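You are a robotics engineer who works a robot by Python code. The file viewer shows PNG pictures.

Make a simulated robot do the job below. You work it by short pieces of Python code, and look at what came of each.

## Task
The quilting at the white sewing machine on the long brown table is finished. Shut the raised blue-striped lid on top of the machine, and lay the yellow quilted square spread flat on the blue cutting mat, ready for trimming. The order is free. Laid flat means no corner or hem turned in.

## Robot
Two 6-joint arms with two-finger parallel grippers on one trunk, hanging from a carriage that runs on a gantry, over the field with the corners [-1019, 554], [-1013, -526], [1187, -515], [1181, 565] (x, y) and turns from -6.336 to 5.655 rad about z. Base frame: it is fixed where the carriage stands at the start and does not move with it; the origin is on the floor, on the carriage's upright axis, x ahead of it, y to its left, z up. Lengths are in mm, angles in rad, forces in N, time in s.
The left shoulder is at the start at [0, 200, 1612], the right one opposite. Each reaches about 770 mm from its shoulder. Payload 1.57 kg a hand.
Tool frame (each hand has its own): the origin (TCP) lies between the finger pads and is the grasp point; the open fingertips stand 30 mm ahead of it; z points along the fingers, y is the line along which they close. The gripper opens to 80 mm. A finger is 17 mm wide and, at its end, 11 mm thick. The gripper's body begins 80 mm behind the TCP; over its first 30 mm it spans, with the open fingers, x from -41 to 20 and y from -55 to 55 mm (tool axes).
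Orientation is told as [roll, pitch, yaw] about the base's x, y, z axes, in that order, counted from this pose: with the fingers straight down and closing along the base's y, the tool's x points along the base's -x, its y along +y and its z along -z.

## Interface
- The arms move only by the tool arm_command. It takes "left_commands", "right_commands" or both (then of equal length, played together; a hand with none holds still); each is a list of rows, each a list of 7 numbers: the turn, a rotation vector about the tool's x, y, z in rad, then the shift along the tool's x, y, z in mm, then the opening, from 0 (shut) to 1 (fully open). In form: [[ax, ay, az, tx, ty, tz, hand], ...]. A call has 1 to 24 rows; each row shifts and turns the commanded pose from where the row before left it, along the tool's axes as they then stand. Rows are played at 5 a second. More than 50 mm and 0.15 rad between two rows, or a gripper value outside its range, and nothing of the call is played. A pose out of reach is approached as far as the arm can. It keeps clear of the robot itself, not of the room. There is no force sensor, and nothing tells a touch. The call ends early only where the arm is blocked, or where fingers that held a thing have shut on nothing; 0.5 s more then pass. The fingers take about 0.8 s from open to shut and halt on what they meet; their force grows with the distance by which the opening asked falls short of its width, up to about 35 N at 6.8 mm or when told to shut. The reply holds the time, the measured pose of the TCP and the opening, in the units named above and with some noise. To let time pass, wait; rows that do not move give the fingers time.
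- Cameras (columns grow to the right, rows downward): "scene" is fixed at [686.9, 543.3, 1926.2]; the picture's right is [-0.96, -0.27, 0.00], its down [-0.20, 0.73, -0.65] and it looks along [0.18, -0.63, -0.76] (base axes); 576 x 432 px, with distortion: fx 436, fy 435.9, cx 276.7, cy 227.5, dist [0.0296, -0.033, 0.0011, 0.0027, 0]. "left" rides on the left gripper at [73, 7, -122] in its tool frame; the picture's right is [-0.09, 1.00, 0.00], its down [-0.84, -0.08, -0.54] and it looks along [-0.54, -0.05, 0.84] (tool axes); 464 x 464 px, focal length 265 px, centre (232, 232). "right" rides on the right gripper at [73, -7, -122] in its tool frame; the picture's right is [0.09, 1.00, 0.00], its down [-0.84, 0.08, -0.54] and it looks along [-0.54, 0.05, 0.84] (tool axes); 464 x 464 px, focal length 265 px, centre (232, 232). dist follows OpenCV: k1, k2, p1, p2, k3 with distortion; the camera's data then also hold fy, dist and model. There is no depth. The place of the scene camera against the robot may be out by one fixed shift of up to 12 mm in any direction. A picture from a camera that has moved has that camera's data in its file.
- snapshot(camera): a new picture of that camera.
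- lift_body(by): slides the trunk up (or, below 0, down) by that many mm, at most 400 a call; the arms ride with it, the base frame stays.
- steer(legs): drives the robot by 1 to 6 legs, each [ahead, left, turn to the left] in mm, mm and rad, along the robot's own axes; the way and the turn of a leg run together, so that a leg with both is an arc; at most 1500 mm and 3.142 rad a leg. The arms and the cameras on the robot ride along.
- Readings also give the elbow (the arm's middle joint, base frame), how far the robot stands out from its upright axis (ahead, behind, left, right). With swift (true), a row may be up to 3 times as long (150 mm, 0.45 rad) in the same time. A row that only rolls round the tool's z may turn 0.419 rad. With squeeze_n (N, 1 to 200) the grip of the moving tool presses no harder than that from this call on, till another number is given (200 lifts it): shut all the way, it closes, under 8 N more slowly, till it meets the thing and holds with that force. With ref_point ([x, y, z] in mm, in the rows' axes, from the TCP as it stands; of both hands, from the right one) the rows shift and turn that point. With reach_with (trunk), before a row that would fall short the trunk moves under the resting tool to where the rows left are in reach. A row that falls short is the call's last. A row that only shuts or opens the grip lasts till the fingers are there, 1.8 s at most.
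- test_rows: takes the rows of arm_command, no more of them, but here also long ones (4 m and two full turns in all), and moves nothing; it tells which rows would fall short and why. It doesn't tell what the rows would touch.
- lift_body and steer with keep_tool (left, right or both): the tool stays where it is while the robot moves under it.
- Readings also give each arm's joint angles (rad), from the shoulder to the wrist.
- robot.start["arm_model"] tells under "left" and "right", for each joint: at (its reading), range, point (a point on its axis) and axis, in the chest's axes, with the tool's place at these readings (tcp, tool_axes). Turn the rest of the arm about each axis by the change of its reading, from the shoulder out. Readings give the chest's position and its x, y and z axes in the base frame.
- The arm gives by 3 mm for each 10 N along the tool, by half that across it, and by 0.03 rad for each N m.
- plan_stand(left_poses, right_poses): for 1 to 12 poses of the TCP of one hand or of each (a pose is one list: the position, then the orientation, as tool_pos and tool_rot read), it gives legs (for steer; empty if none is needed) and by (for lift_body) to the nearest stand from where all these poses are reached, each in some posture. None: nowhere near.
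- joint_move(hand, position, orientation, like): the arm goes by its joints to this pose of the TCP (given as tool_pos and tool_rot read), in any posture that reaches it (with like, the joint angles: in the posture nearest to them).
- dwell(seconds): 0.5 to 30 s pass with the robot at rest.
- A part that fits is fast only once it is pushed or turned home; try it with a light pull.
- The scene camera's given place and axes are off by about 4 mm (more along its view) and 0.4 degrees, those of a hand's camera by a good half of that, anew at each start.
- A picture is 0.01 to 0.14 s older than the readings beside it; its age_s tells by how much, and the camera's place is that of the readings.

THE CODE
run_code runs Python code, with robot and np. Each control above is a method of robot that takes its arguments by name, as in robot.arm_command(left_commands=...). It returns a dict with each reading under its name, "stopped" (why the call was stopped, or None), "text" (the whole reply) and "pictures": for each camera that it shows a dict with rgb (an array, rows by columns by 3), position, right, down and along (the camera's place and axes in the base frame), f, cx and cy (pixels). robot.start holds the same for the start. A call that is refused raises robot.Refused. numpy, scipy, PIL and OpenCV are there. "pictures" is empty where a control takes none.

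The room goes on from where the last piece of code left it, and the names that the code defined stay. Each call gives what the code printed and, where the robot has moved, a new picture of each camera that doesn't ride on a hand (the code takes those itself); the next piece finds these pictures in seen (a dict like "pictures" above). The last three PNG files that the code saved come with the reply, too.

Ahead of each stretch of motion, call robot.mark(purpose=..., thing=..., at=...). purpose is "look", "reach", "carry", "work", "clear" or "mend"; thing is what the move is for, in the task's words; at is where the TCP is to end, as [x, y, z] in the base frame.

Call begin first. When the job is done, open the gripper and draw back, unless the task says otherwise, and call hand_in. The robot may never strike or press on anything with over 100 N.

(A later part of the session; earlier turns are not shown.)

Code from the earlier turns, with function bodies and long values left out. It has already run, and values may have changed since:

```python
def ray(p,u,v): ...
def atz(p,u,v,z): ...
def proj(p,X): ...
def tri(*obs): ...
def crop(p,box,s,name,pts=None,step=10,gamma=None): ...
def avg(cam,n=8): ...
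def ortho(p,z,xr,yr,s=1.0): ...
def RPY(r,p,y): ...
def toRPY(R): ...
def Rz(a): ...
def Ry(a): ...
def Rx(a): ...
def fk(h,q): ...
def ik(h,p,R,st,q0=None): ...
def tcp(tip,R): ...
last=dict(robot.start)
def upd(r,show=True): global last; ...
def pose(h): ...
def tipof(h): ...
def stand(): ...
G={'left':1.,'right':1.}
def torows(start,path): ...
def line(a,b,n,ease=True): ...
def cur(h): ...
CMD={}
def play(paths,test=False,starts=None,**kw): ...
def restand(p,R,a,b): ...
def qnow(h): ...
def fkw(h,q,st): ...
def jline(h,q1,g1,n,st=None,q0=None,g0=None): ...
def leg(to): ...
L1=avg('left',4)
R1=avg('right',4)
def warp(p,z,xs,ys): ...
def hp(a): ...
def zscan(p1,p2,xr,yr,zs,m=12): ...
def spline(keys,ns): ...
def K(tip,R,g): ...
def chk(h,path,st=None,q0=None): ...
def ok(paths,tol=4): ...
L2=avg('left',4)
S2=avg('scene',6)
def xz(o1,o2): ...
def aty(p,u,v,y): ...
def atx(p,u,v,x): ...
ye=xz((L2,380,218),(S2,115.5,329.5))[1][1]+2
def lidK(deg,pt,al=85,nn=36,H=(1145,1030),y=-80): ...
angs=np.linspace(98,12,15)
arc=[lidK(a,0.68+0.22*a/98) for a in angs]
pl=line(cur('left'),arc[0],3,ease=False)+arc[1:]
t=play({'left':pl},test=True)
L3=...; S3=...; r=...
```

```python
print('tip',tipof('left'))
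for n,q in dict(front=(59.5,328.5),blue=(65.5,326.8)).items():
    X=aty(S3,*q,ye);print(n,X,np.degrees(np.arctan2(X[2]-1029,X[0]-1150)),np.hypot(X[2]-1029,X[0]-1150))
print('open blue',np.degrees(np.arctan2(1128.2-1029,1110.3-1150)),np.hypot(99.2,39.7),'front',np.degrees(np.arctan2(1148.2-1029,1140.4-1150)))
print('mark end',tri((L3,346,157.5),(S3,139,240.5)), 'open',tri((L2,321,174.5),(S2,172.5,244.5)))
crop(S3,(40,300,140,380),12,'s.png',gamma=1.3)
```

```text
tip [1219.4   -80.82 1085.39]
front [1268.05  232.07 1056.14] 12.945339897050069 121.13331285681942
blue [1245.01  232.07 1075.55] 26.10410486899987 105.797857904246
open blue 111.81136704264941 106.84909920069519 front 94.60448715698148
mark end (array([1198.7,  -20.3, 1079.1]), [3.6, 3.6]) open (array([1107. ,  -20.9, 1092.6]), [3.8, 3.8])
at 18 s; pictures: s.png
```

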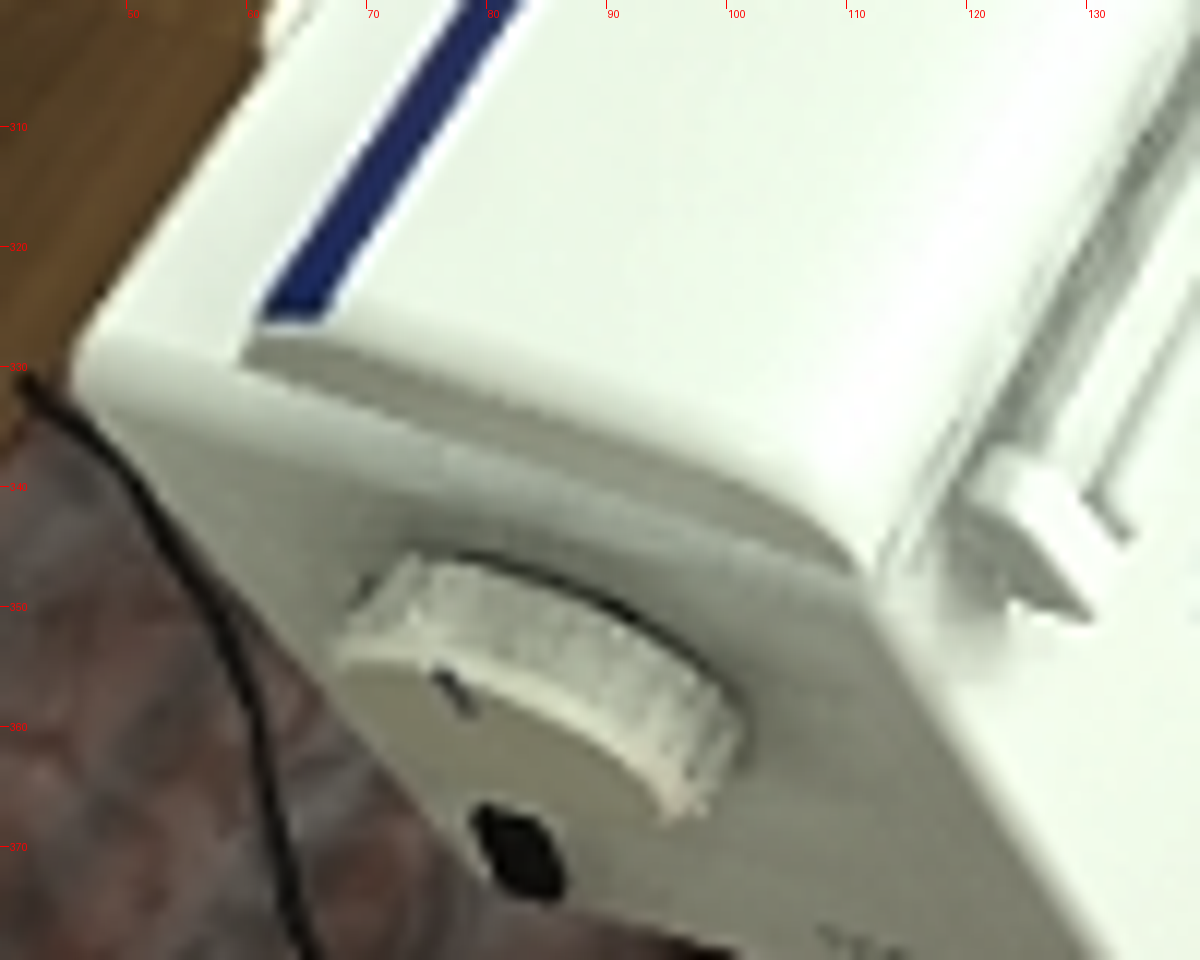

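```python
pl=[lidK(a,0.70) for a in (8,4.5,2,0)]
robot.mark(purpose='work',thing='raised blue-striped lid',at=[float(v) for v in pl[-1][0]])
r=play({'left':pl},starts=CMD)
print('tip',tipof('left'))
L4=avg('left',4);S4=avg('scene',6)
crop(L4,(0,0,464,464),2,'l.png',step=20,gamma=1.6)
crop(S4,(40,300,140,380),12,'s.png',gamma=1.3)
```

```text
stopped: None t 19.6
left [1209.6, -81.4, 1096.7] [-0.002, -0.702, 0.006] gap 0.0 q [0.175, 0.243, 0.0, 1.223, 0.065, -0.766, -0.098]
right [1048.8, -454.1, 977.6] [-0.055, -0.053, 0.172] gap 74.2 q [-0.272, 0.696, 0.0, 0.026, -0.091, -0.674, 0.066]
base [709.9, -305.4, -0.107] chest [710.0, -304.6, 1611.2]
left err [-1.07 -1.4   2.28] [-0. -0.  0.]
tip [1228.97  -81.34 1073.79]
at 20 s; pictures: scene, l.png, s.png
```

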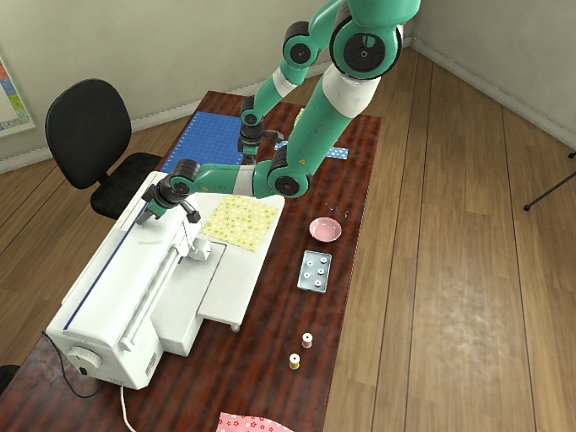

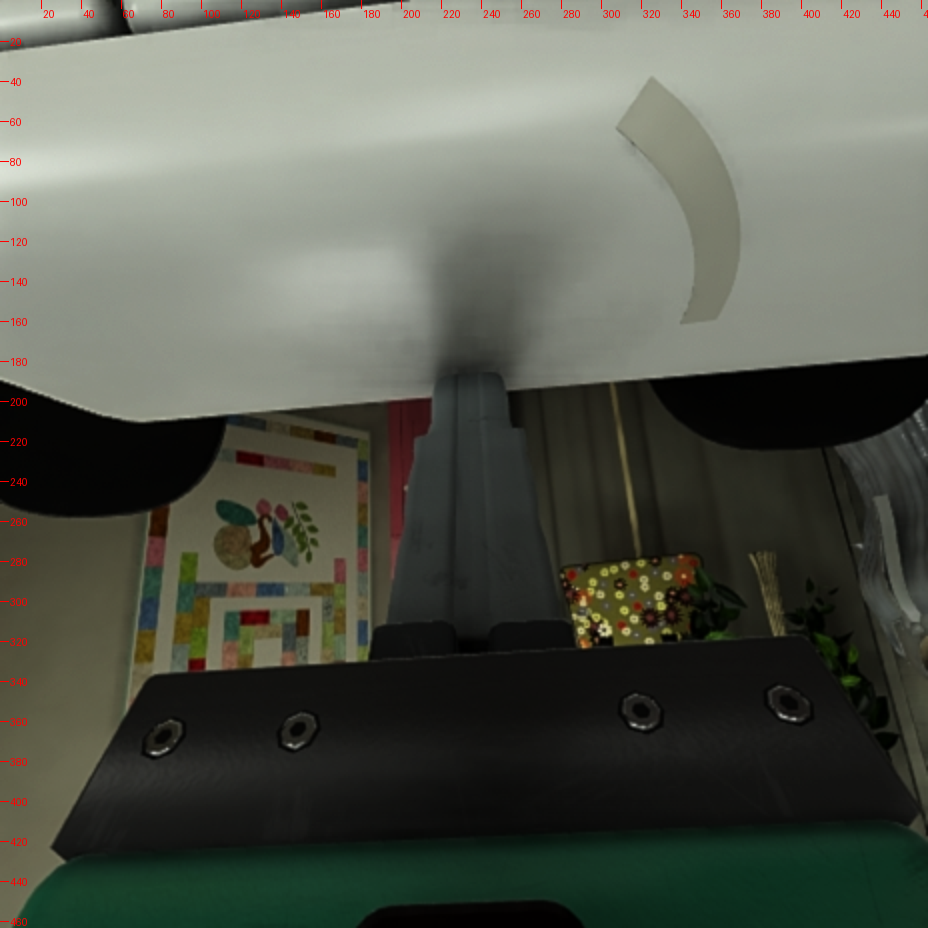

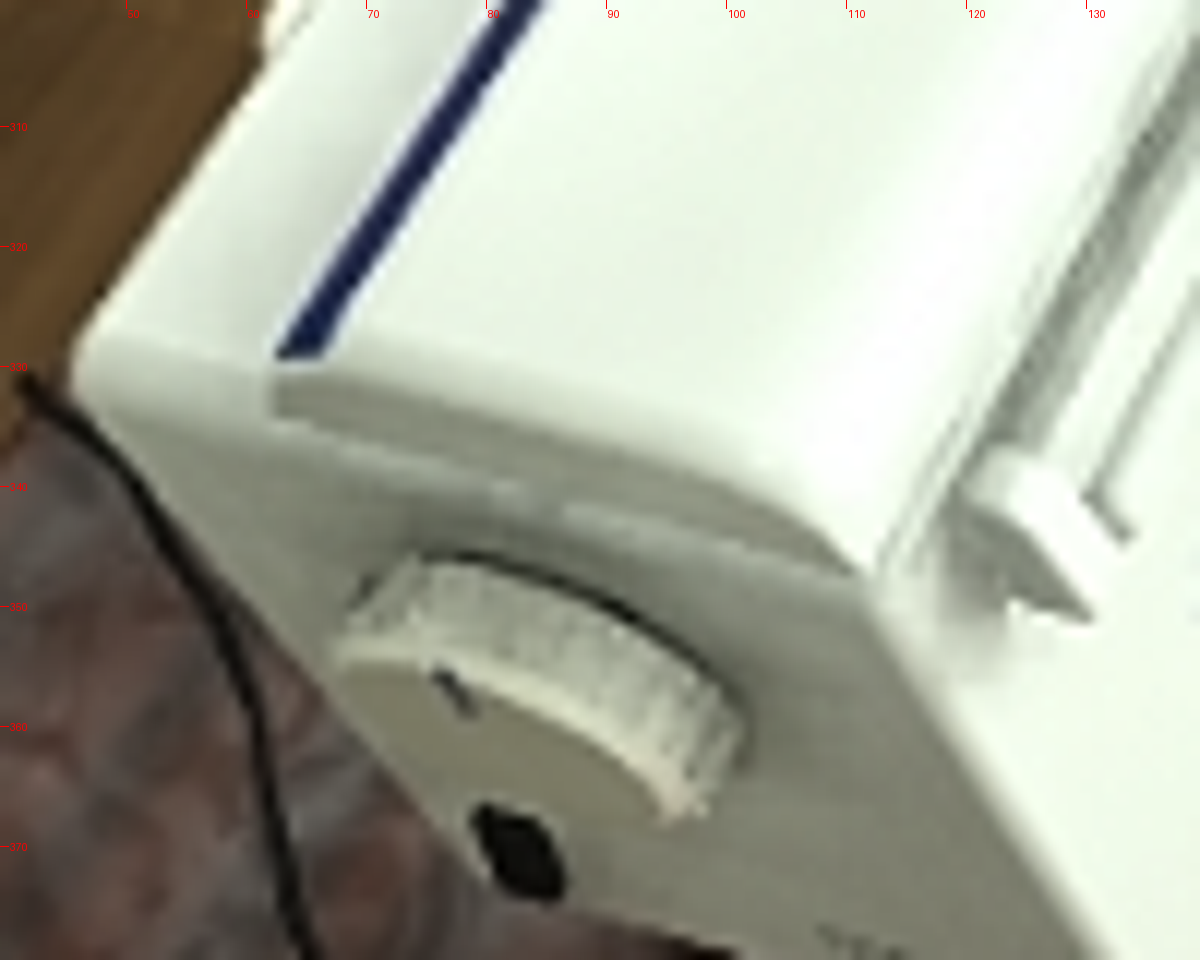

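```python
for q in [(62,333.8),(111,347.5)]: print(aty(S4,*q,ye))
p,R=CMD['left']
pl=[(p+[1,0,-4],R,0.),(p+[2,0,-7],R,0.)]
robot.mark(purpose='work',thing='raised blue-striped lid',at=[float(v) for v in pl[-1][0]])
r=play({'left':pl},starts=CMD)
print('tip',tipof('left'))
L5=avg('left',4);S5=avg('scene',6)
crop(L5,(0,0,464,464),2,'l.png',step=20,gamma=1.6)
crop(S5,(40,300,140,380),12,'s.png',gamma=1.3)
```

```text
[1273.56  232.07 1028.45]
[1151.11  232.07 1028.6 ]
stopped: None t 20.3
left [1209.4, -81.4, 1096.5] [-0.006, -0.71, 0.003] gap 0.0 q [0.175, 0.241, 0.0, 1.22, 0.068, -0.754, -0.099]
right [1047.8, -453.6, 978.4] [-0.055, -0.053, 0.174] gap 74.2 q [-0.272, 0.695, 0.0, 0.03, -0.091, -0.675, 0.066]
base [709.8, -305.5, -0.107] chest [709.7, -304.3, 1611.5]
left err [-3.27 -1.4   9.08] [-0.   -0.01 -0.  ]
tip [1228.96  -81.52 1073.75]
at 20 s; pictures: scene, l.png, s.png
```

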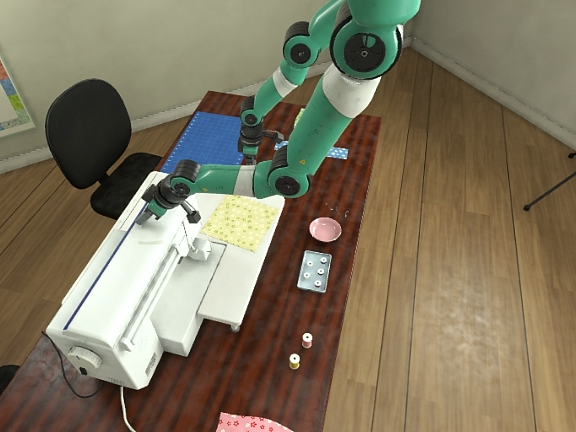

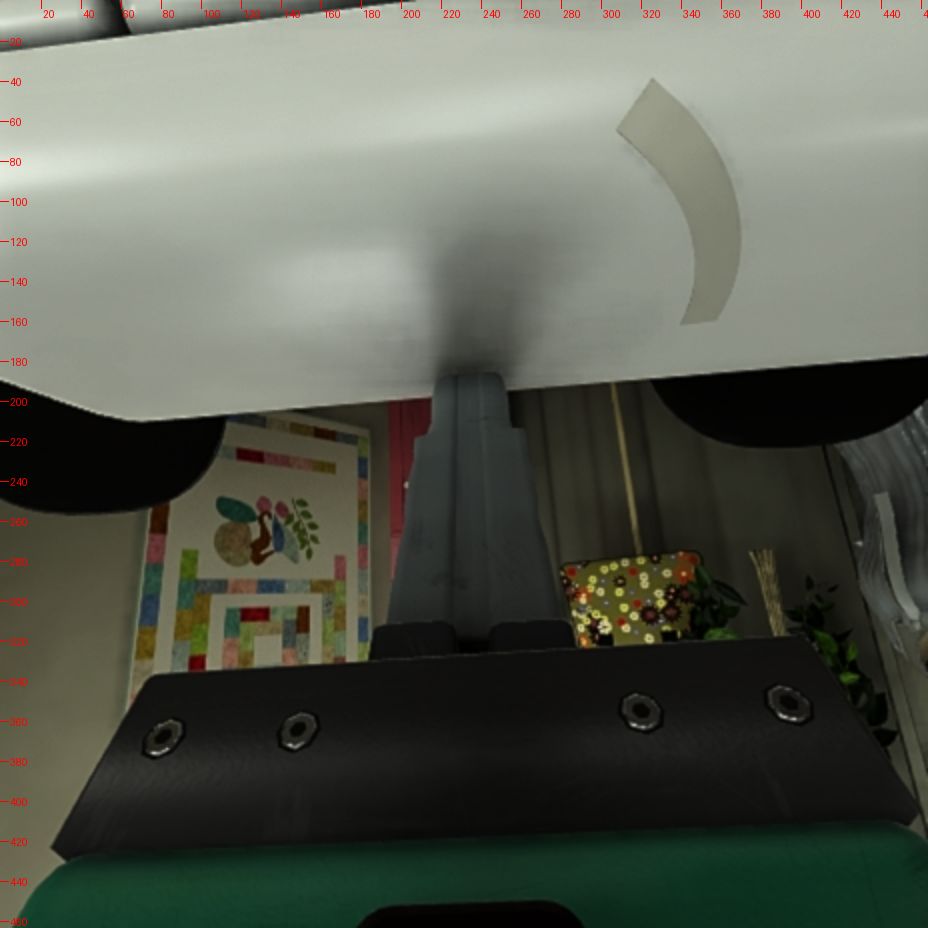

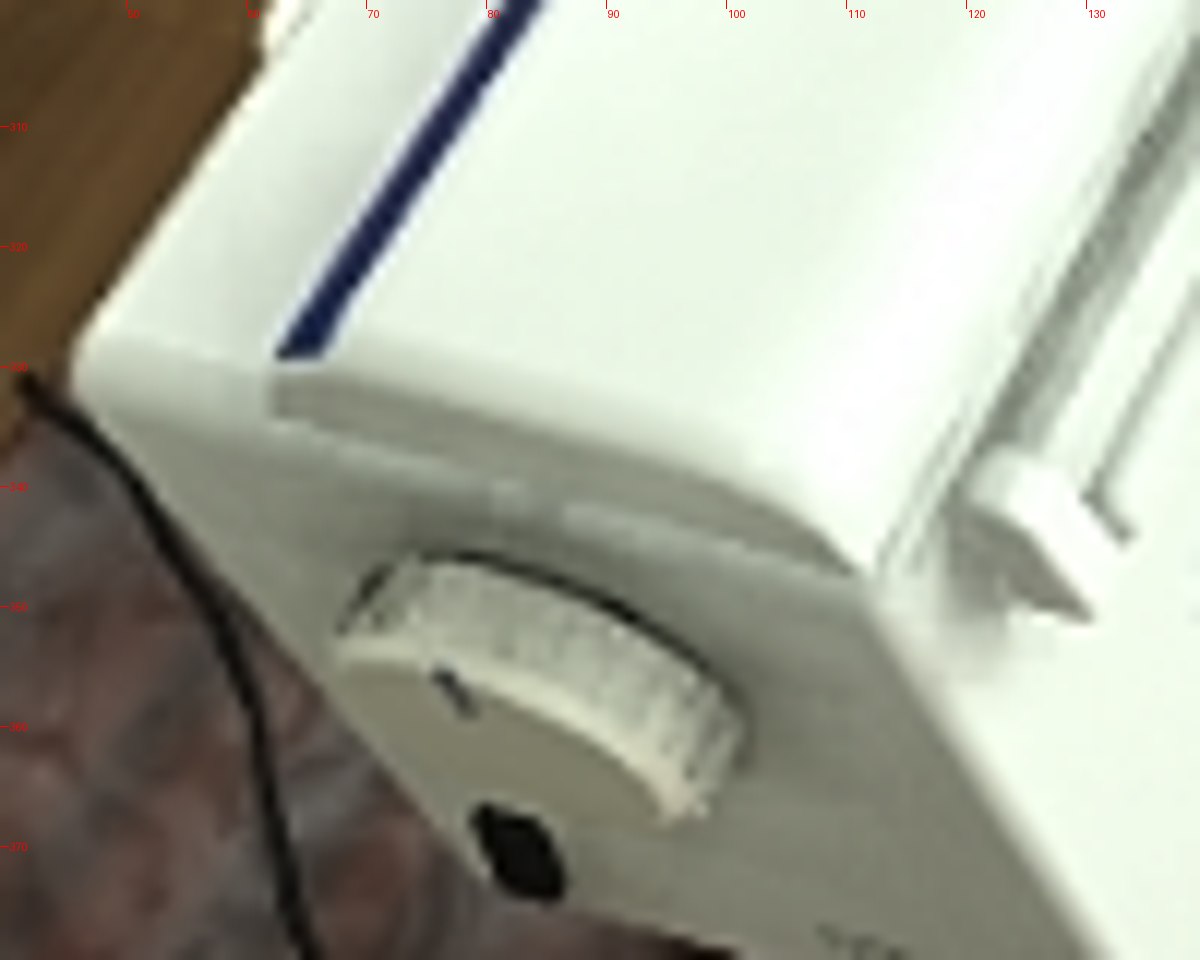

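```python
hd=-0.141;ex=np.array([np.cos(hd),np.sin(hd),0]);ey=np.array([-np.sin(hd),np.cos(hd),0]);c0=np.array([942.5,-430,0])
gp={'left':c0+44*ex+175*ey,'right':c0+44*ex+25*ey};YW={'left':-np.pi/2,'right':np.pi/2}
def HR(h,pt,hd_=None): return Rz(hd if hd_ is None else hd_)@Ry(-pt)@RPY(0,0,YW[h])
ez=np.array([0,0,1.])
hov={h:K(gp[h]+20*ex+930*ez,HR(h,0.36),0.625) for h in gp}
pl=spline([(*CMD['left'],0.),K((1215,-92,1098),RPY(0,-0.76,-0.02),0.03),K((1125,-205,1105),Rz(-0.2)@Ry(-0.8)@RPY(0,0,-0.5),0.3),
  K((1060,-255,1030),Rz(-0.2)@Ry(-0.62)@RPY(0,0,-1.05),0.5),hov['left']],[2,5,5,5])
chk('left',pl);play({'left':pl},test=True,starts=CMD)
qR,e=ik('right',*hov['right'][:2],stand());print(qR,e)
for tt in np.linspace(0,1,6):
    p,R=fkw('right',qnow('right')*(1-tt)+qR*tt,stand());print(p+30*R[:,2])
s=stand();stB=(s[0]+139,s[1]-14.5,s[2],s[3]);
for h in gp: print(h,ik(h,*hov[h][:2],stB),ik(h,*K(gp[h]+835*ez,HR(h,0),0)[:2],(*stB[:3],1571)))
```

```text
left [1225.  -84. 1086.] [ 0.17  0.2   1.32  0.07 -0.79 -0.11] 0.0
left [1215.  -92. 1098.] [ 0.16  0.14  1.44  0.07 -0.81 -0.1 ] 0.0
left [1201. -107. 1101.] [ 0.13  0.07  1.51  0.06 -0.81 -0.13] 0.0
left [1183. -131. 1103.] [ 0.06  0.    1.59  0.04 -0.8  -0.19] 0.0
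left [1162. -159. 1104.] [-0.02 -0.06  1.66  0.   -0.79 -0.26] 0.0
left [1142. -185. 1105.] [-0.11 -0.11  1.72 -0.04 -0.8  -0.32] 0.0
left [1125. -205. 1105.] [-0.18 -0.15  1.76 -0.08 -0.81 -0.38] 0.0
left [1110. -219. 1100.] [-0.25 -0.17  1.77 -0.13 -0.83 -0.43] 0.0
left [1095. -231. 1087.] [-0.32 -0.18  1.75 -0.18 -0.84 -0.44] 0.0
left [1081. -241. 1069.] [-0.39 -0.17  1.69 -0.24 -0.85 -0.46] 0.0
left [1069. -250. 1049.] [-0.44 -0.16  1.62 -0.28 -0.85 -0.49] 0.0
left [1060. -255. 1030.] [-0.47 -0.13  1.55 -0.29 -0.85 -0.55] 0.0
left [1052. -259. 1012.] [-0.49 -0.11  1.47 -0.28 -0.85 -0.63] 0.0
left [1045. -262.  993.] [-0.5  -0.07  1.38 -0.27 -0.84 -0.71] 0.0
left [1039. -264.  973.] [-0.51 -0.02  1.26 -0.26 -0.82 -0.79] 0.0
left [1034. -266.  952.] [-0.51  0.04  1.12 -0.25 -0.79 -0.87] 0.0
left [1030. -266.  930.] [-0.51  0.12  0.92 -0.24 -0.74 -0.95] 0.0
every row is in reach
[-0.52  0.1   0.95 -0.27 -0.76 -0.85] 2.467522388168549e-13
[1050.16 -456.03  947.87]
[1047.81 -444.7   933.88]
[1042.1  -434.56  924.85]
[1033.45 -425.94  921.05]
[1022.37 -419.11  922.71]
[1009.38 -414.24  930.  ]
left (array([-0.97, -0.24,  1.32, -0.37, -0.89, -0.43]), 9.836267981267646e-13) (array([-0.69,  0.04,  0.81,  0.  , -0.85, -0.92]), 2.843315290791265e-13)
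right (array([-1.  , -0.25,  1.33, -0.39, -0.92, -0.32]), 8.611613399019591e-13) (array([-0.68,  0.01,  0.85,  0.  , -0.86, -0.85]), 5.708583792166117e-13)
at 20 s; pictures: scene
```

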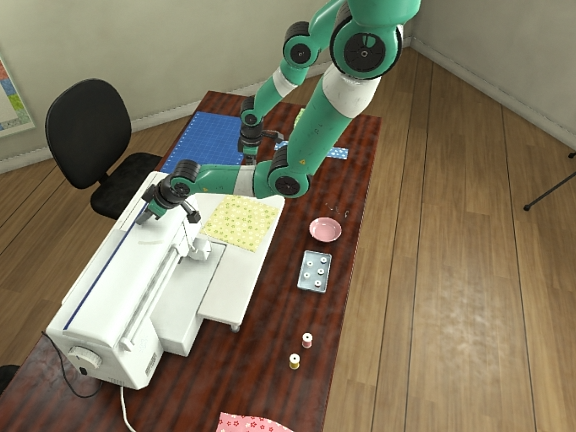

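```python
fl=lambda v:[float(x) for x in v]
robot.mark(purpose='reach',thing='yellow quilted square',at=fl(hov['left'][0]))
r=play({'left':pl},starts=CMD)
if ok({'left':pl},12):
    robot.mark(purpose='reach',thing='yellow quilted square',at=fl(hov['right'][0]))
    like=np.insert(qR,2,0)
    upd(robot.joint_move(hand='right',position=fl(hov['right'][0]),orientation=fl(toRPY(hov['right'][1])),like=fl(like)))
L6=avg('left',4);R6=avg('right',4);S6=avg('scene',6)
crop(L6,(0,0,464,464),2,'l.png',step=20);crop(R6,(0,0,464,464),2,'r.png',step=20)
crop(S6,(40,300,140,380),12,'s.png',gamma=1.3)
```

```text
Traceback (most recent call last):
  File "code18", line 4, in <module>
    r=play({'left':pl},starts=CMD)
  File "code5", line 36, in play
    r=robot.arm_command(**args,**kw)
Refused: row 5 steps farther than a row can; nothing moved
at 20 s; pictures: scene
```

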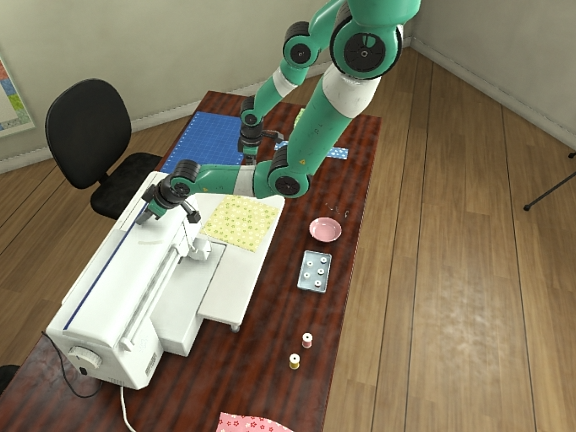

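```python
pl=spline([(*CMD['left'],0.),K((1215,-92,1098),RPY(0,-0.76,-0.02),0.03),K((1125,-205,1105),Rz(-0.2)@Ry(-0.8)@RPY(0,0,-0.5),0.3),
  K((1060,-255,1030),Rz(-0.2)@Ry(-0.62)@RPY(0,0,-1.05),0.5),hov['left']],[2,6,5,5])
print(max(np.linalg.norm(x[:3]) for x in torows(CMD['left'],pl)))
robot.mark(purpose='reach',thing='yellow quilted square',at=fl(hov['left'][0]))
r=play({'left':pl},starts=CMD)
if ok({'left':pl},12):
    robot.mark(purpose='reach',thing='yellow quilted square',at=fl(hov['right'][0]))
    like=np.insert(qR,2,0)
    upd(robot.joint_move(hand='right',position=fl(hov['right'][0]),orientation=fl(toRPY(hov['right'][1])),like=fl(like)))
L6=avg('left',4);R6=avg('right',4);S6=avg('scene',6)
crop(L6,(0,0,464,464),2,'l.png',step=20);crop(R6,(0,0,464,464),2,'r.png',step=20)
crop(S6,(40,300,140,380),12,'s.png',gamma=1.3)
```

```text
0.1353486312466147
stopped: None t 24.5
left [1020.4, -263.4, 955.2] [0.361, 0.001, -1.714] gap 51.2 q [-0.499, 0.138, 0.0, 0.887, -0.243, -0.712, -0.951]
right [1047.9, -452.8, 977.9] [-0.057, -0.053, 0.172] gap 74.2 q [-0.272, 0.698, 0.0, 0.024, -0.091, -0.672, 0.066]
base [710.0, -305.4, -0.107] chest [710.2, -304.7, 1611.1]
left err [ 0.41  0.85 -2.88] [ 0. -0. -0.]
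stopped: None t 26.5
left [1020.5, -263.5, 955.3] [0.361, -0.002, -1.712] gap 51.2 q [-0.499, 0.136, 0.0, 0.89, -0.241, -0.714, -0.953]
right [999.4, -412.8, 957.9] [-0.36, -0.002, 1.43] gap 74.2 q [-0.515, 0.103, 0.0, 0.951, -0.269, -0.761, -0.852]
base [710.0, -305.4, -0.107] chest [710.2, -304.6, 1610.9]
at 27 s; pictures: scene, l.png, r.png, s.png
```

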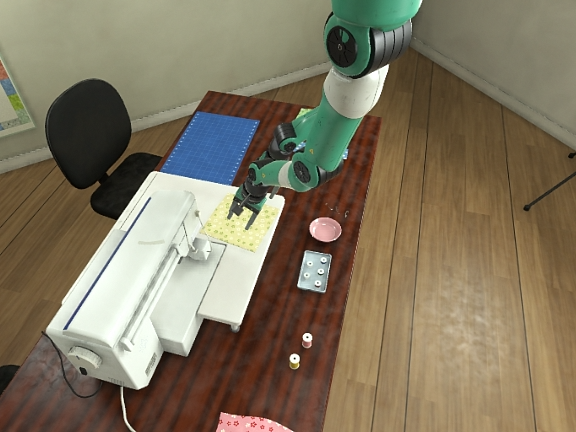

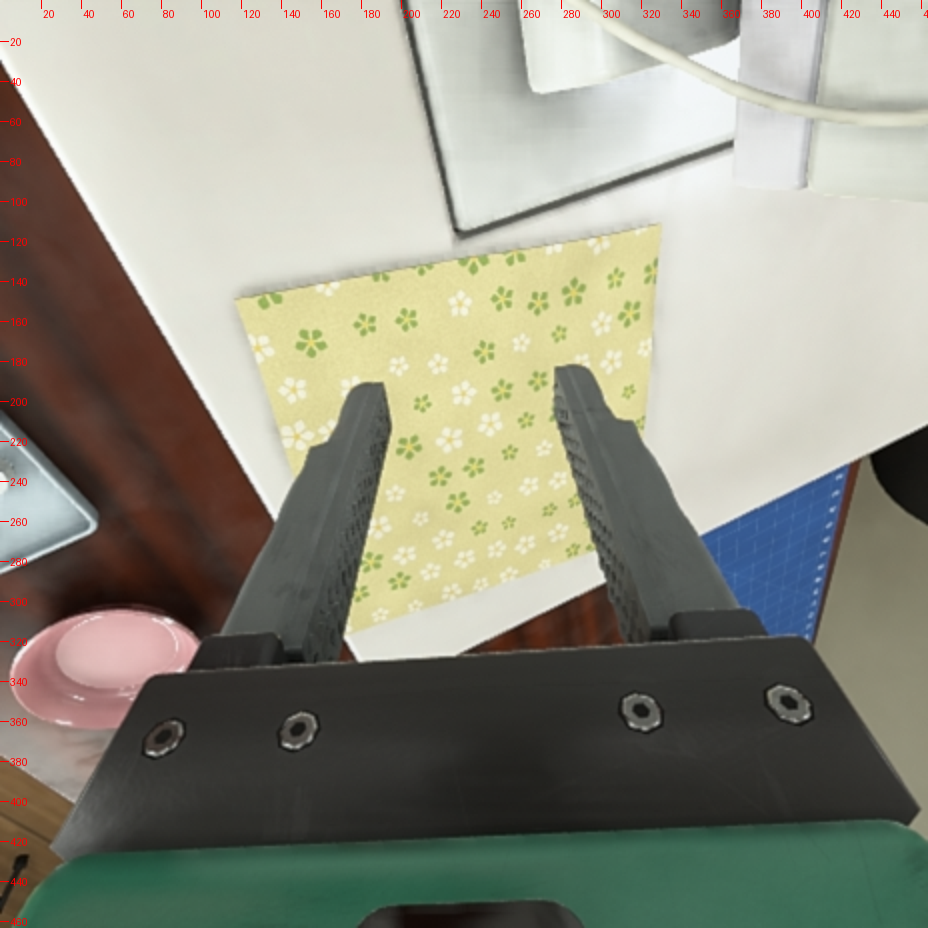

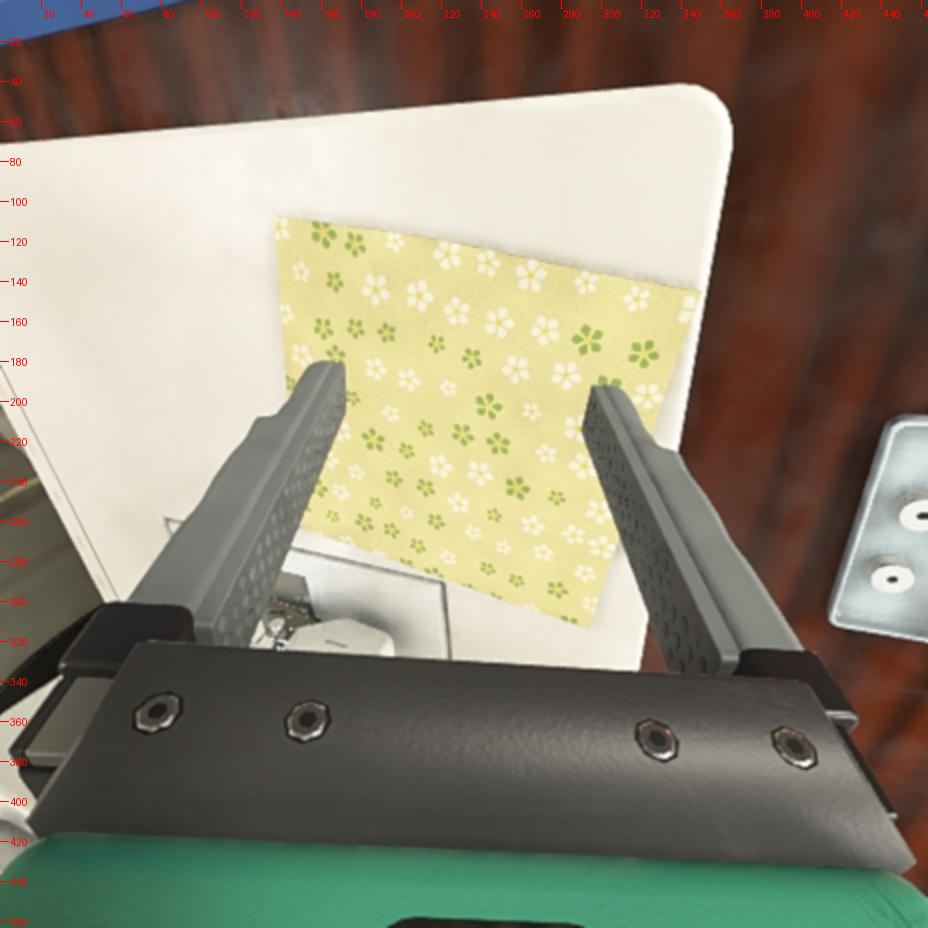

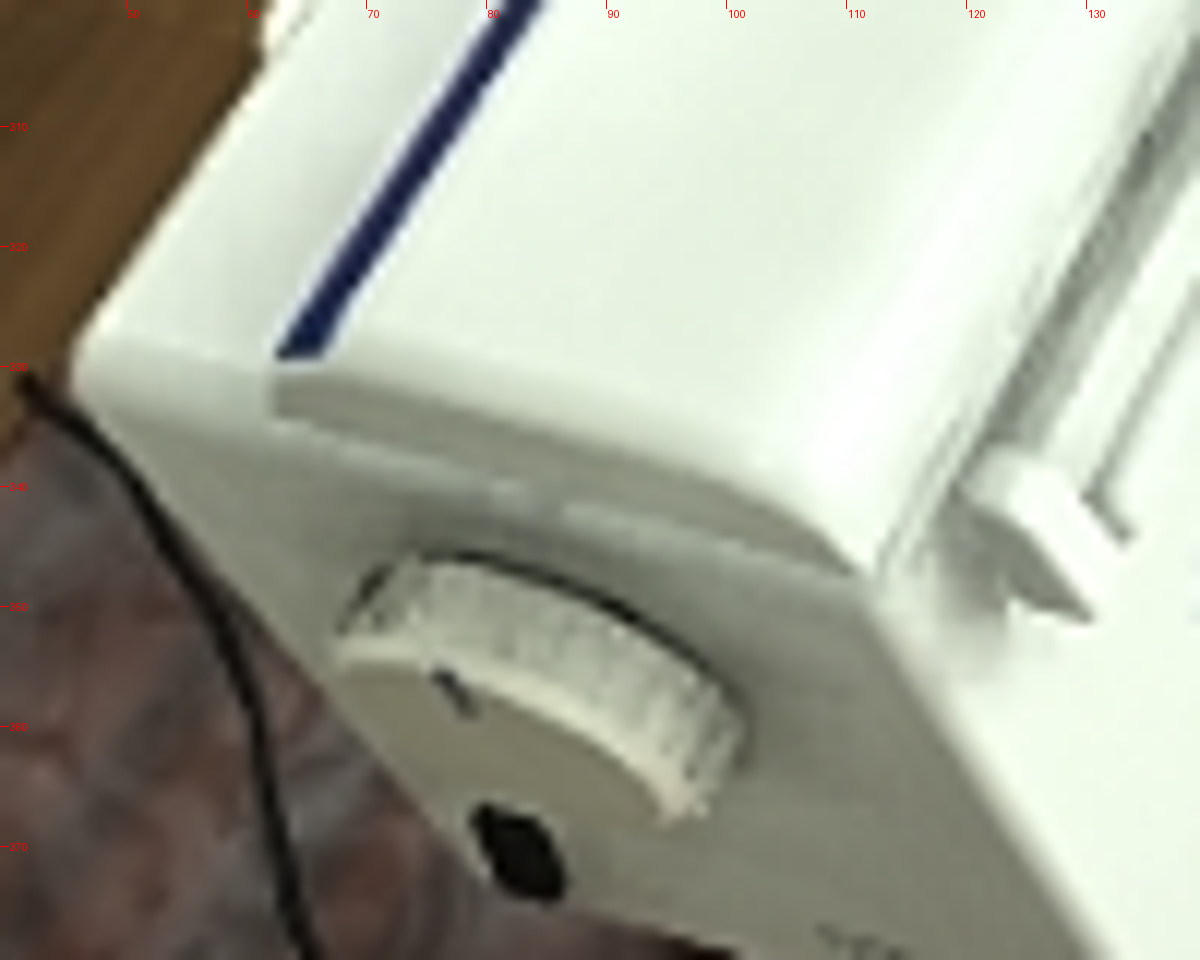

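```python
zscan(L6,R6,(1005,1065),(-375,-315),range(836,848,2))
print(tri((L6,117,149),(R6,295,314)),tri((L6,173,316),(R6,350,145),(R1,314,15)),tri((L6,330,111.5),(L1,157,211)),tri((R6,137.5,107),(R1,216,220)))
print('gap corner',tri((L6,228.5,117.5),(R6,221.5,291),(L1,149,120)))
robot.mark(purpose='reach',thing='yellow quilted square',at=fl(gp['left']+866*ez))
r=upd(robot.steer(legs=[[135,0,0]],keep_tool='both'))
print(r['text'].split('chest axes')[1])
```

```text
836 0.739 dx 0.5 dy 6.5
838 0.743 dx 0.5 dy 4.0
840 0.758 dx 0.0 dy 1.0
842 0.771 dx -0.5 dy -1.5
844 0.776 dx -1.0 dy -4.0
846 0.803 dx -1.0 dy -6.5
(array([ 971.9, -233.8,  840.3]), [0.6, 0.6]) (array([ 944.4, -430.2,  840. ]), [2.1, 1.2, 1.8]) (array([1182.1, -268.2,  822.7]), [0.7, 0.7]) (array([1150.9, -458.2,  826.8]), [0.9, 0.9])
gap corner (array([1068.3, -237.4,  833.8]), [2.1, 0.8, 2.4])
stopped: stopped in leg 1: the robot was blocked (the scanner: something stands in the base's way); the commanded pose is now the measured one t 29.6
left [1020.9, -263.5, 955.5] [0.361, -0.002, -1.712] gap 51.2 q [-0.559, 0.037, 0.0, 1.021, -0.257, -0.757, -0.89]
right [998.6, -412.7, 958.3] [-0.36, -0.002, 1.429] gap 74.2 q [-0.576, 0.007, 0.0, 1.072, -0.286, -0.799, -0.784]
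base [737.8, -306.3, -0.101] chest [738.5, -307.9, 1610.7]
: [[0.9946, -0.1035, 0.0], [0.1035, 0.9946, 0.0], [0.0, 0.0, 1.0]]
stopped in leg 1: the robot was blocked (the scanner: something stands in the base's way); the commanded pose is now the measured one
at 30 s; pictures: scene
```

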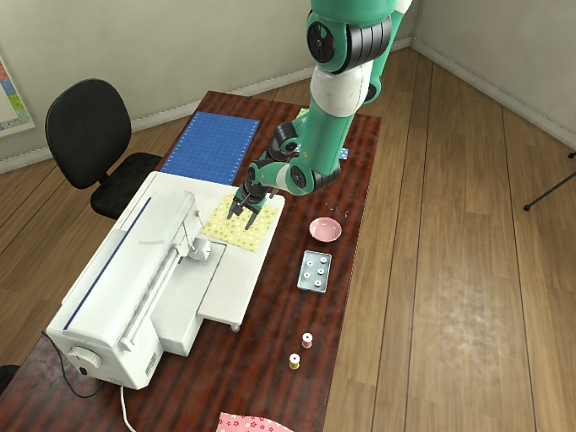

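```python
def PO(k): return fl(np.r_[k[0],toRPY(k[1])])
print(robot.plan_stand(left_poses=[PO(K(gp['left']+z*ez,HR('left',0),0)) for z in (832,850)],right_poses=[PO(K(gp['right']+z*ez,HR('right',0),0)) for z in (832,850)])['text'])
for nm,hh,a,b in [('along y',-np.pi/2,(1415,-690,748),(1265,-690,748)),('along x',0,(1280,-650,748),(1280,-800,748))]:
    print(nm,robot.plan_stand(left_poses=[PO(K(a,HR('left',0,hh),0))],right_poses=[PO(K(b,HR('right',0,hh),0))])['text'])
s=stand()
for z in (1530,1535,1540):
    for h in gp: print(z,h,ik(h,*K(gp[h]+835*ez,HR(h,0),0)[:2],(*s[:3],z)))
print(last['stands out'])
```

```text
legs: None
by: None
along y legs: None
by: None
along x legs: None
by: None
1530 left (array([-0.44,  0.3 ,  0.66,  0.  , -0.96, -1.16]), 1.6906598423803803)
1530 right (array([-0.44,  0.28,  0.68,  0.  , -0.96, -1.09]), 4.354665055336866)
1535 left (array([-0.44,  0.32,  0.61,  0.  , -0.93, -1.16]), 1.3512710373204917e-10)
1535 right (array([-0.44,  0.28,  0.68,  0.  , -0.96, -1.09]), 1.385366709843629e-13)
1540 left (array([-0.44,  0.36,  0.51,  0.  , -0.86, -1.16]), 5.029385816386156e-13)
1540 right (array([-0.44,  0.31,  0.6 ,  0.  , -0.91, -1.09]), 2.887631662066467e-13)
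[326.0, 94.0, 287.0, 287.0]
at 30 s; pictures: scene
```

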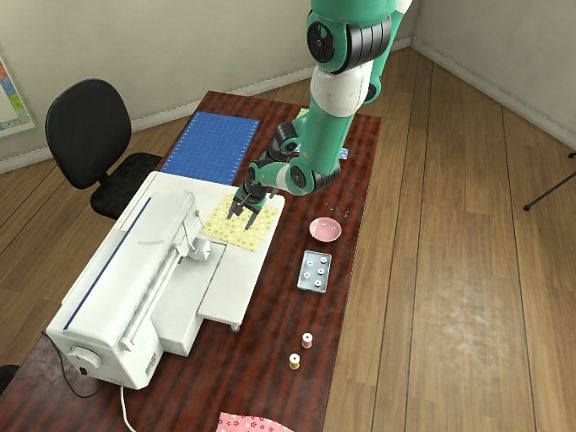

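```python
for nm,kw in [('L vert',dict(left_poses=[PO(K(gp['left']+836*ez,HR('left',0),0))])),
 ('R vert',dict(right_poses=[PO(K(gp['right']+836*ez,HR('right',0),0))])),
 ('both vert',dict(left_poses=[PO(K(gp['left']+836*ez,HR('left',0),0))],right_poses=[PO(K(gp['right']+836*ez,HR('right',0),0))])),
 ('both tilt',dict(left_poses=[PO(K(gp['left']+860*ez,HR('left',0.2),0))],right_poses=[PO(K(gp['right']+860*ez,HR('right',0.2),0))])),
 ('R mat tilt',dict(right_poses=[PO(K((1340,-780,760),RPY(0,-0.5,-0.3),0))])),
 ('R mat vert',dict(right_poses=[PO(K((1280,-780,750),RPY(0,0,0),0))])),
 ('R far',dict(right_poses=[PO(K((1480,-780,760),RPY(0,-0.4,-0.3),0))])),
 ('L far',dict(left_poses=[PO(K((1450,-200,1150),RPY(0,-0.9,0),0))])),
 ('both mat',dict(left_poses=[PO(K((1415,-690,770),HR('left',0.3,-1.57),0))],right_poses=[PO(K((1265,-690,770),HR('right',0.3,-1.57),0))])),
 ]:
    try: print(nm,robot.plan_stand(**kw)['text'].replace('\n',' '))
    except Exception as e: print(nm,e)
```

```text
L vert legs: [[375.0, -150.0, 0.0]] by: -100.0
R vert legs: [[300.0, 150.0, 0.0]] by: -100.0
both vert legs: None by: None
both tilt legs: None by: None
R mat tilt legs: [[466.1, -147.1, 0.0]] by: -200.0
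R mat vert legs: [[458.0, -73.0, 0.0], [0.0, 0.0, 0.262]] by: -200.0
R far legs: [[467.2, -157.1, 0.0], [0.0, 0.0, 0.524]] by: -200.0
L far legs: [[300.0, 150.0, 0.0]] by: 0.0
both mat legs: [[462.6, -114.6, 0.0], [0.0, 0.0, -0.524]] by: -200.0
at 30 s; pictures: scene
```

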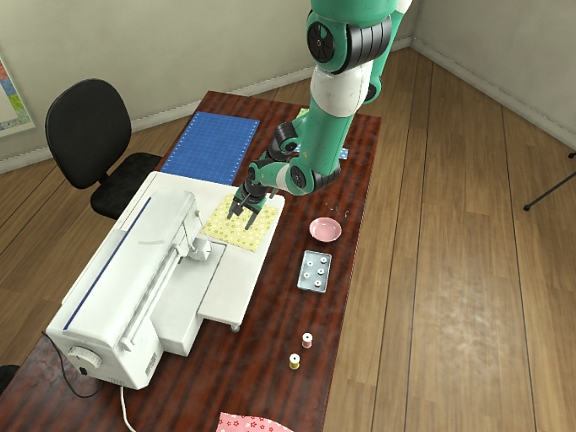

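```python
TI={'left':-0.1,'right':0.1}
def HT(h,pt,hd_=None,ti=1): return Rz(hd if hd_ is None else hd_)@Ry(-pt)@Rx(TI[h]*ti)@RPY(0,0,YW[h])
print(HT('left',0)[:,2],HT('right',0)[:,2])
c0=np.array([944,-431,0]);gp={'left':c0+44*ex+175*ey,'right':c0+44*ex+25*ey}
s=stand()
for h in gp:
    for tz,pt in ((864,0.17),(843,0.03),(838,0),(830,0)): print(h,tz,*ik(h,*K(gp[h]+tz*ez,HT(h,pt),0)[:2],(*s[:3],s[3]-72)))
G['right']=74.2/80
paths={h:line(cur(h),K(gp[h]+2*ex+934*ez,HT(h,0.18),0.625),5) for h in gp}
t=play(paths,test=True)
if 'every row' in t['text']:
    robot.mark(purpose='reach',thing='yellow quilted square',at=fl(gp['left']+866*ez))
    play(paths)
    if ok(paths):
        upd(robot.lift_body(by=-72))
print(tipof('left'),tipof('right'))
L7=avg('left',4);R7=avg('right',4)
crop(L7,(0,0,464,464),2,'l.png',step=20);crop(R7,(0,0,464,464),2,'r.png',step=20)
```

```text
[-0.01 -0.1  -1.  ] [ 0.01  0.1  -1.  ]
left 864 [-0.42  0.04  1.12  0.04 -0.96 -1.22] 1.9733700578973423
left 843 [-0.37  0.22  0.78  0.1  -0.95 -1.3 ] 3.629291675545813e-13
left 838 [-0.36  0.28  0.66  0.12 -0.91 -1.32] 1.1647354666967702e-11
left 830 [-0.36  0.34  0.5   0.13 -0.82 -1.33] 1.7934525609533651e-13
right 864 [-0.42  0.01  1.15  0.02 -0.96 -1.13] 2.5801847539979414
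right 843 [-0.36  0.18  0.84  0.1  -0.96 -1.22] 0.47155879301818354
right 838 [-0.35  0.23  0.74  0.11 -0.94 -1.25] 2.1213234085361585e-11
right 830 [-0.35  0.28  0.62  0.12 -0.86 -1.26] 1.6009162699578674e-13
every row is in reach
stopped: None t 31.1
left [1010.1, -260.7, 963.7] [0.181, -0.097, -1.734] gap 51.2 q [-0.421, 0.042, 0.0, 1.11, 0.031, -0.948, -1.216]
right [987.8, -415.5, 963.4] [-0.184, -0.096, 1.446] gap 50.2 q [-0.421, 0.01, 0.0, 1.143, 0.01, -0.946, -1.126]
base [737.8, -306.3, -0.101] chest [738.5, -307.9, 1610.7]
left err [ 0.83 -0.22  0.33] [ 0. -0. -0.]
right err [ 0.46 -0.57  0.03] [-0. -0. -0.]
stopped: None t 32.6
left [1010.4, -259.3, 893.2] [0.183, -0.097, -1.734] gap 51.2 q [-0.419, 0.038, 0.0, 1.115, 0.031, -0.949, -1.216]
right [987.8, -415.1, 891.6] [-0.184, -0.096, 1.446] gap 50.2 q [-0.422, 0.009, 0.0, 1.147, 0.009, -0.948, -1.124]
base [737.8, -306.3, -0.101] chest [738.9, -307.1, 1540.0]
[1015.32 -263.01  863.84] [ 993.6  -412.98  862.24]
at 33 s; pictures: scene, l.png, r.png
```

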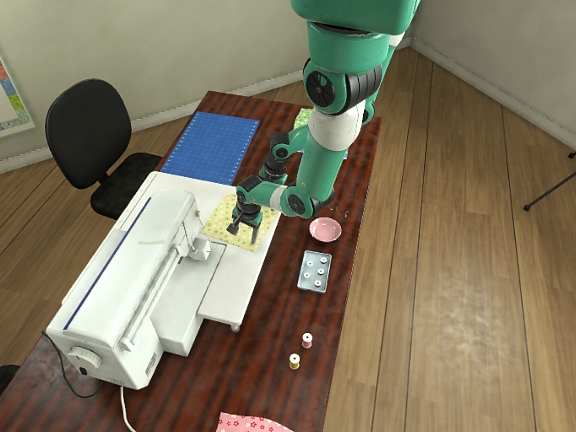

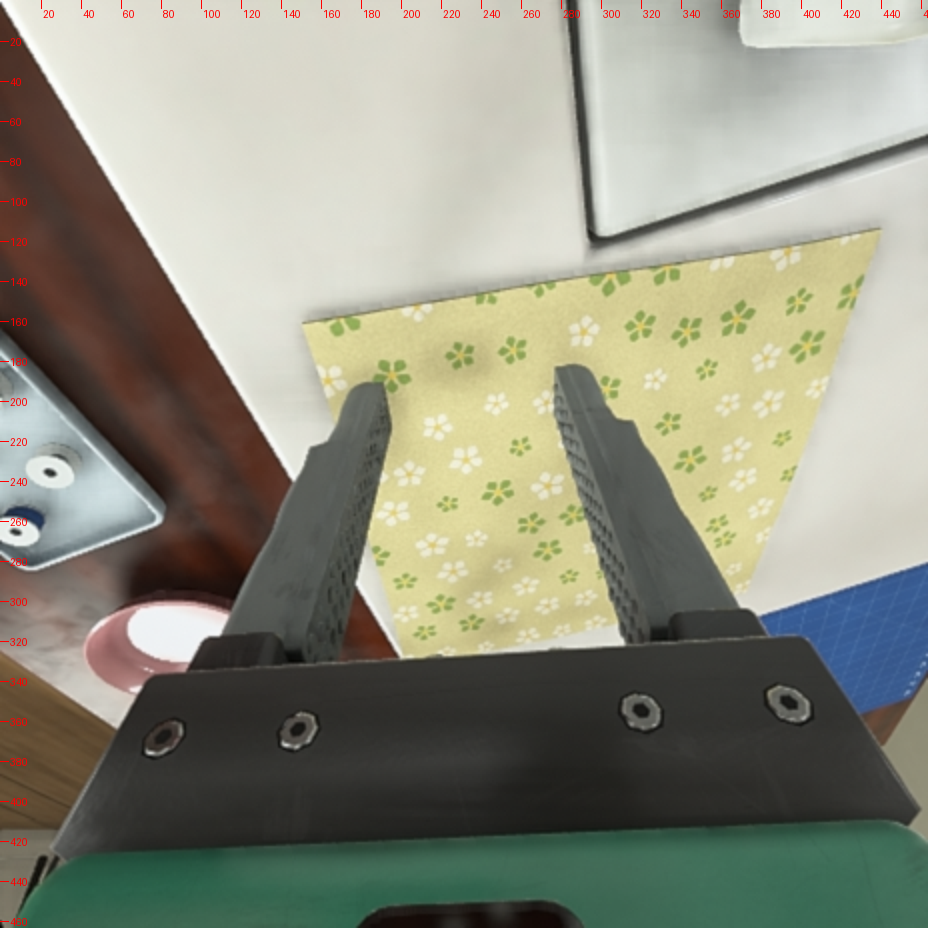

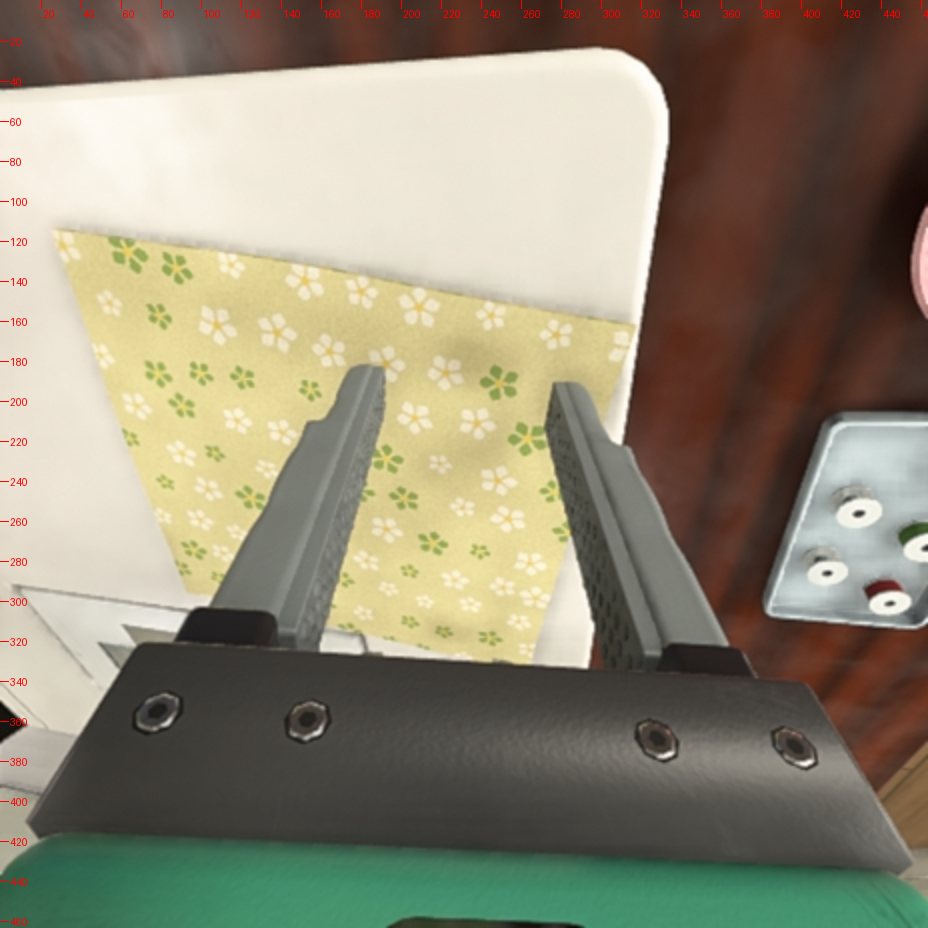

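```python
zscan(L7,R7,(1005,1045),(-365,-315),range(838,844,2))
print(tri((L7,151,161),(R6,295,314)),tri((R7,317,162),(L6,173,316)),tri((L7,296,120),(R7,181,316)))
paths={h:spline([cur(h),K(gp[h]+844*ez,HT(h,0.04),0.625),K(gp[h]+839*ez,HT(h,0),0.625),K(gp[h]+835.5*ez,HT(h,0),0.625)],[3,2,2]) for h in gp}
t=play(paths,test=True)
if 'every row' in t['text']:
    robot.mark(purpose='reach',thing='yellow quilted square',at=fl(paths['left'][-1][0]))
    play(paths)
print(tipof('left'),tipof('right'))
L8=avg('left',4);R8=avg('right',4)
crop(L8,(0,0,464,464),2,'l.png',step=20);crop(R8,(0,0,464,464),2,'r.png',step=20)
```

```text
838 0.897 dx -0.5 dy 7.0
840 0.875 dx -1.0 dy 3.0
842 0.852 dx -1.5 dy -1.0
(array([ 972.4, -233.5,  839.8]), [1.2, 1.2]) (array([ 945.2, -429.8,  840.5]), [1.4, 1.4]) (array([1068.8, -237.7,  835.2]), [1.0, 1.0])
every row is in reach
stopped: None t 34.6
left [1018.9, -263.5, 872.0] [0.0, -0.1, -1.705] gap 50.0 q [-0.365, 0.298, 0.0, 0.648, 0.119, -0.918, -1.307]
right [994.8, -415.0, 874.2] [-0.001, -0.105, 1.429] gap 50.2 q [-0.346, 0.232, 0.0, 0.757, 0.12, -0.953, -1.253]
base [737.8, -306.3, -0.101] chest [739.3, -307.0, 1540.4]
left err [ 6.32 -2.55  6.65] [-0.   -0.    0.01]
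right err [4.14 0.4  8.85] [ 0. -0. -0.]
[1018.5  -266.47  842.15] [ 995.27 -411.89  844.37]
at 35 s; pictures: scene, l.png, r.png
```

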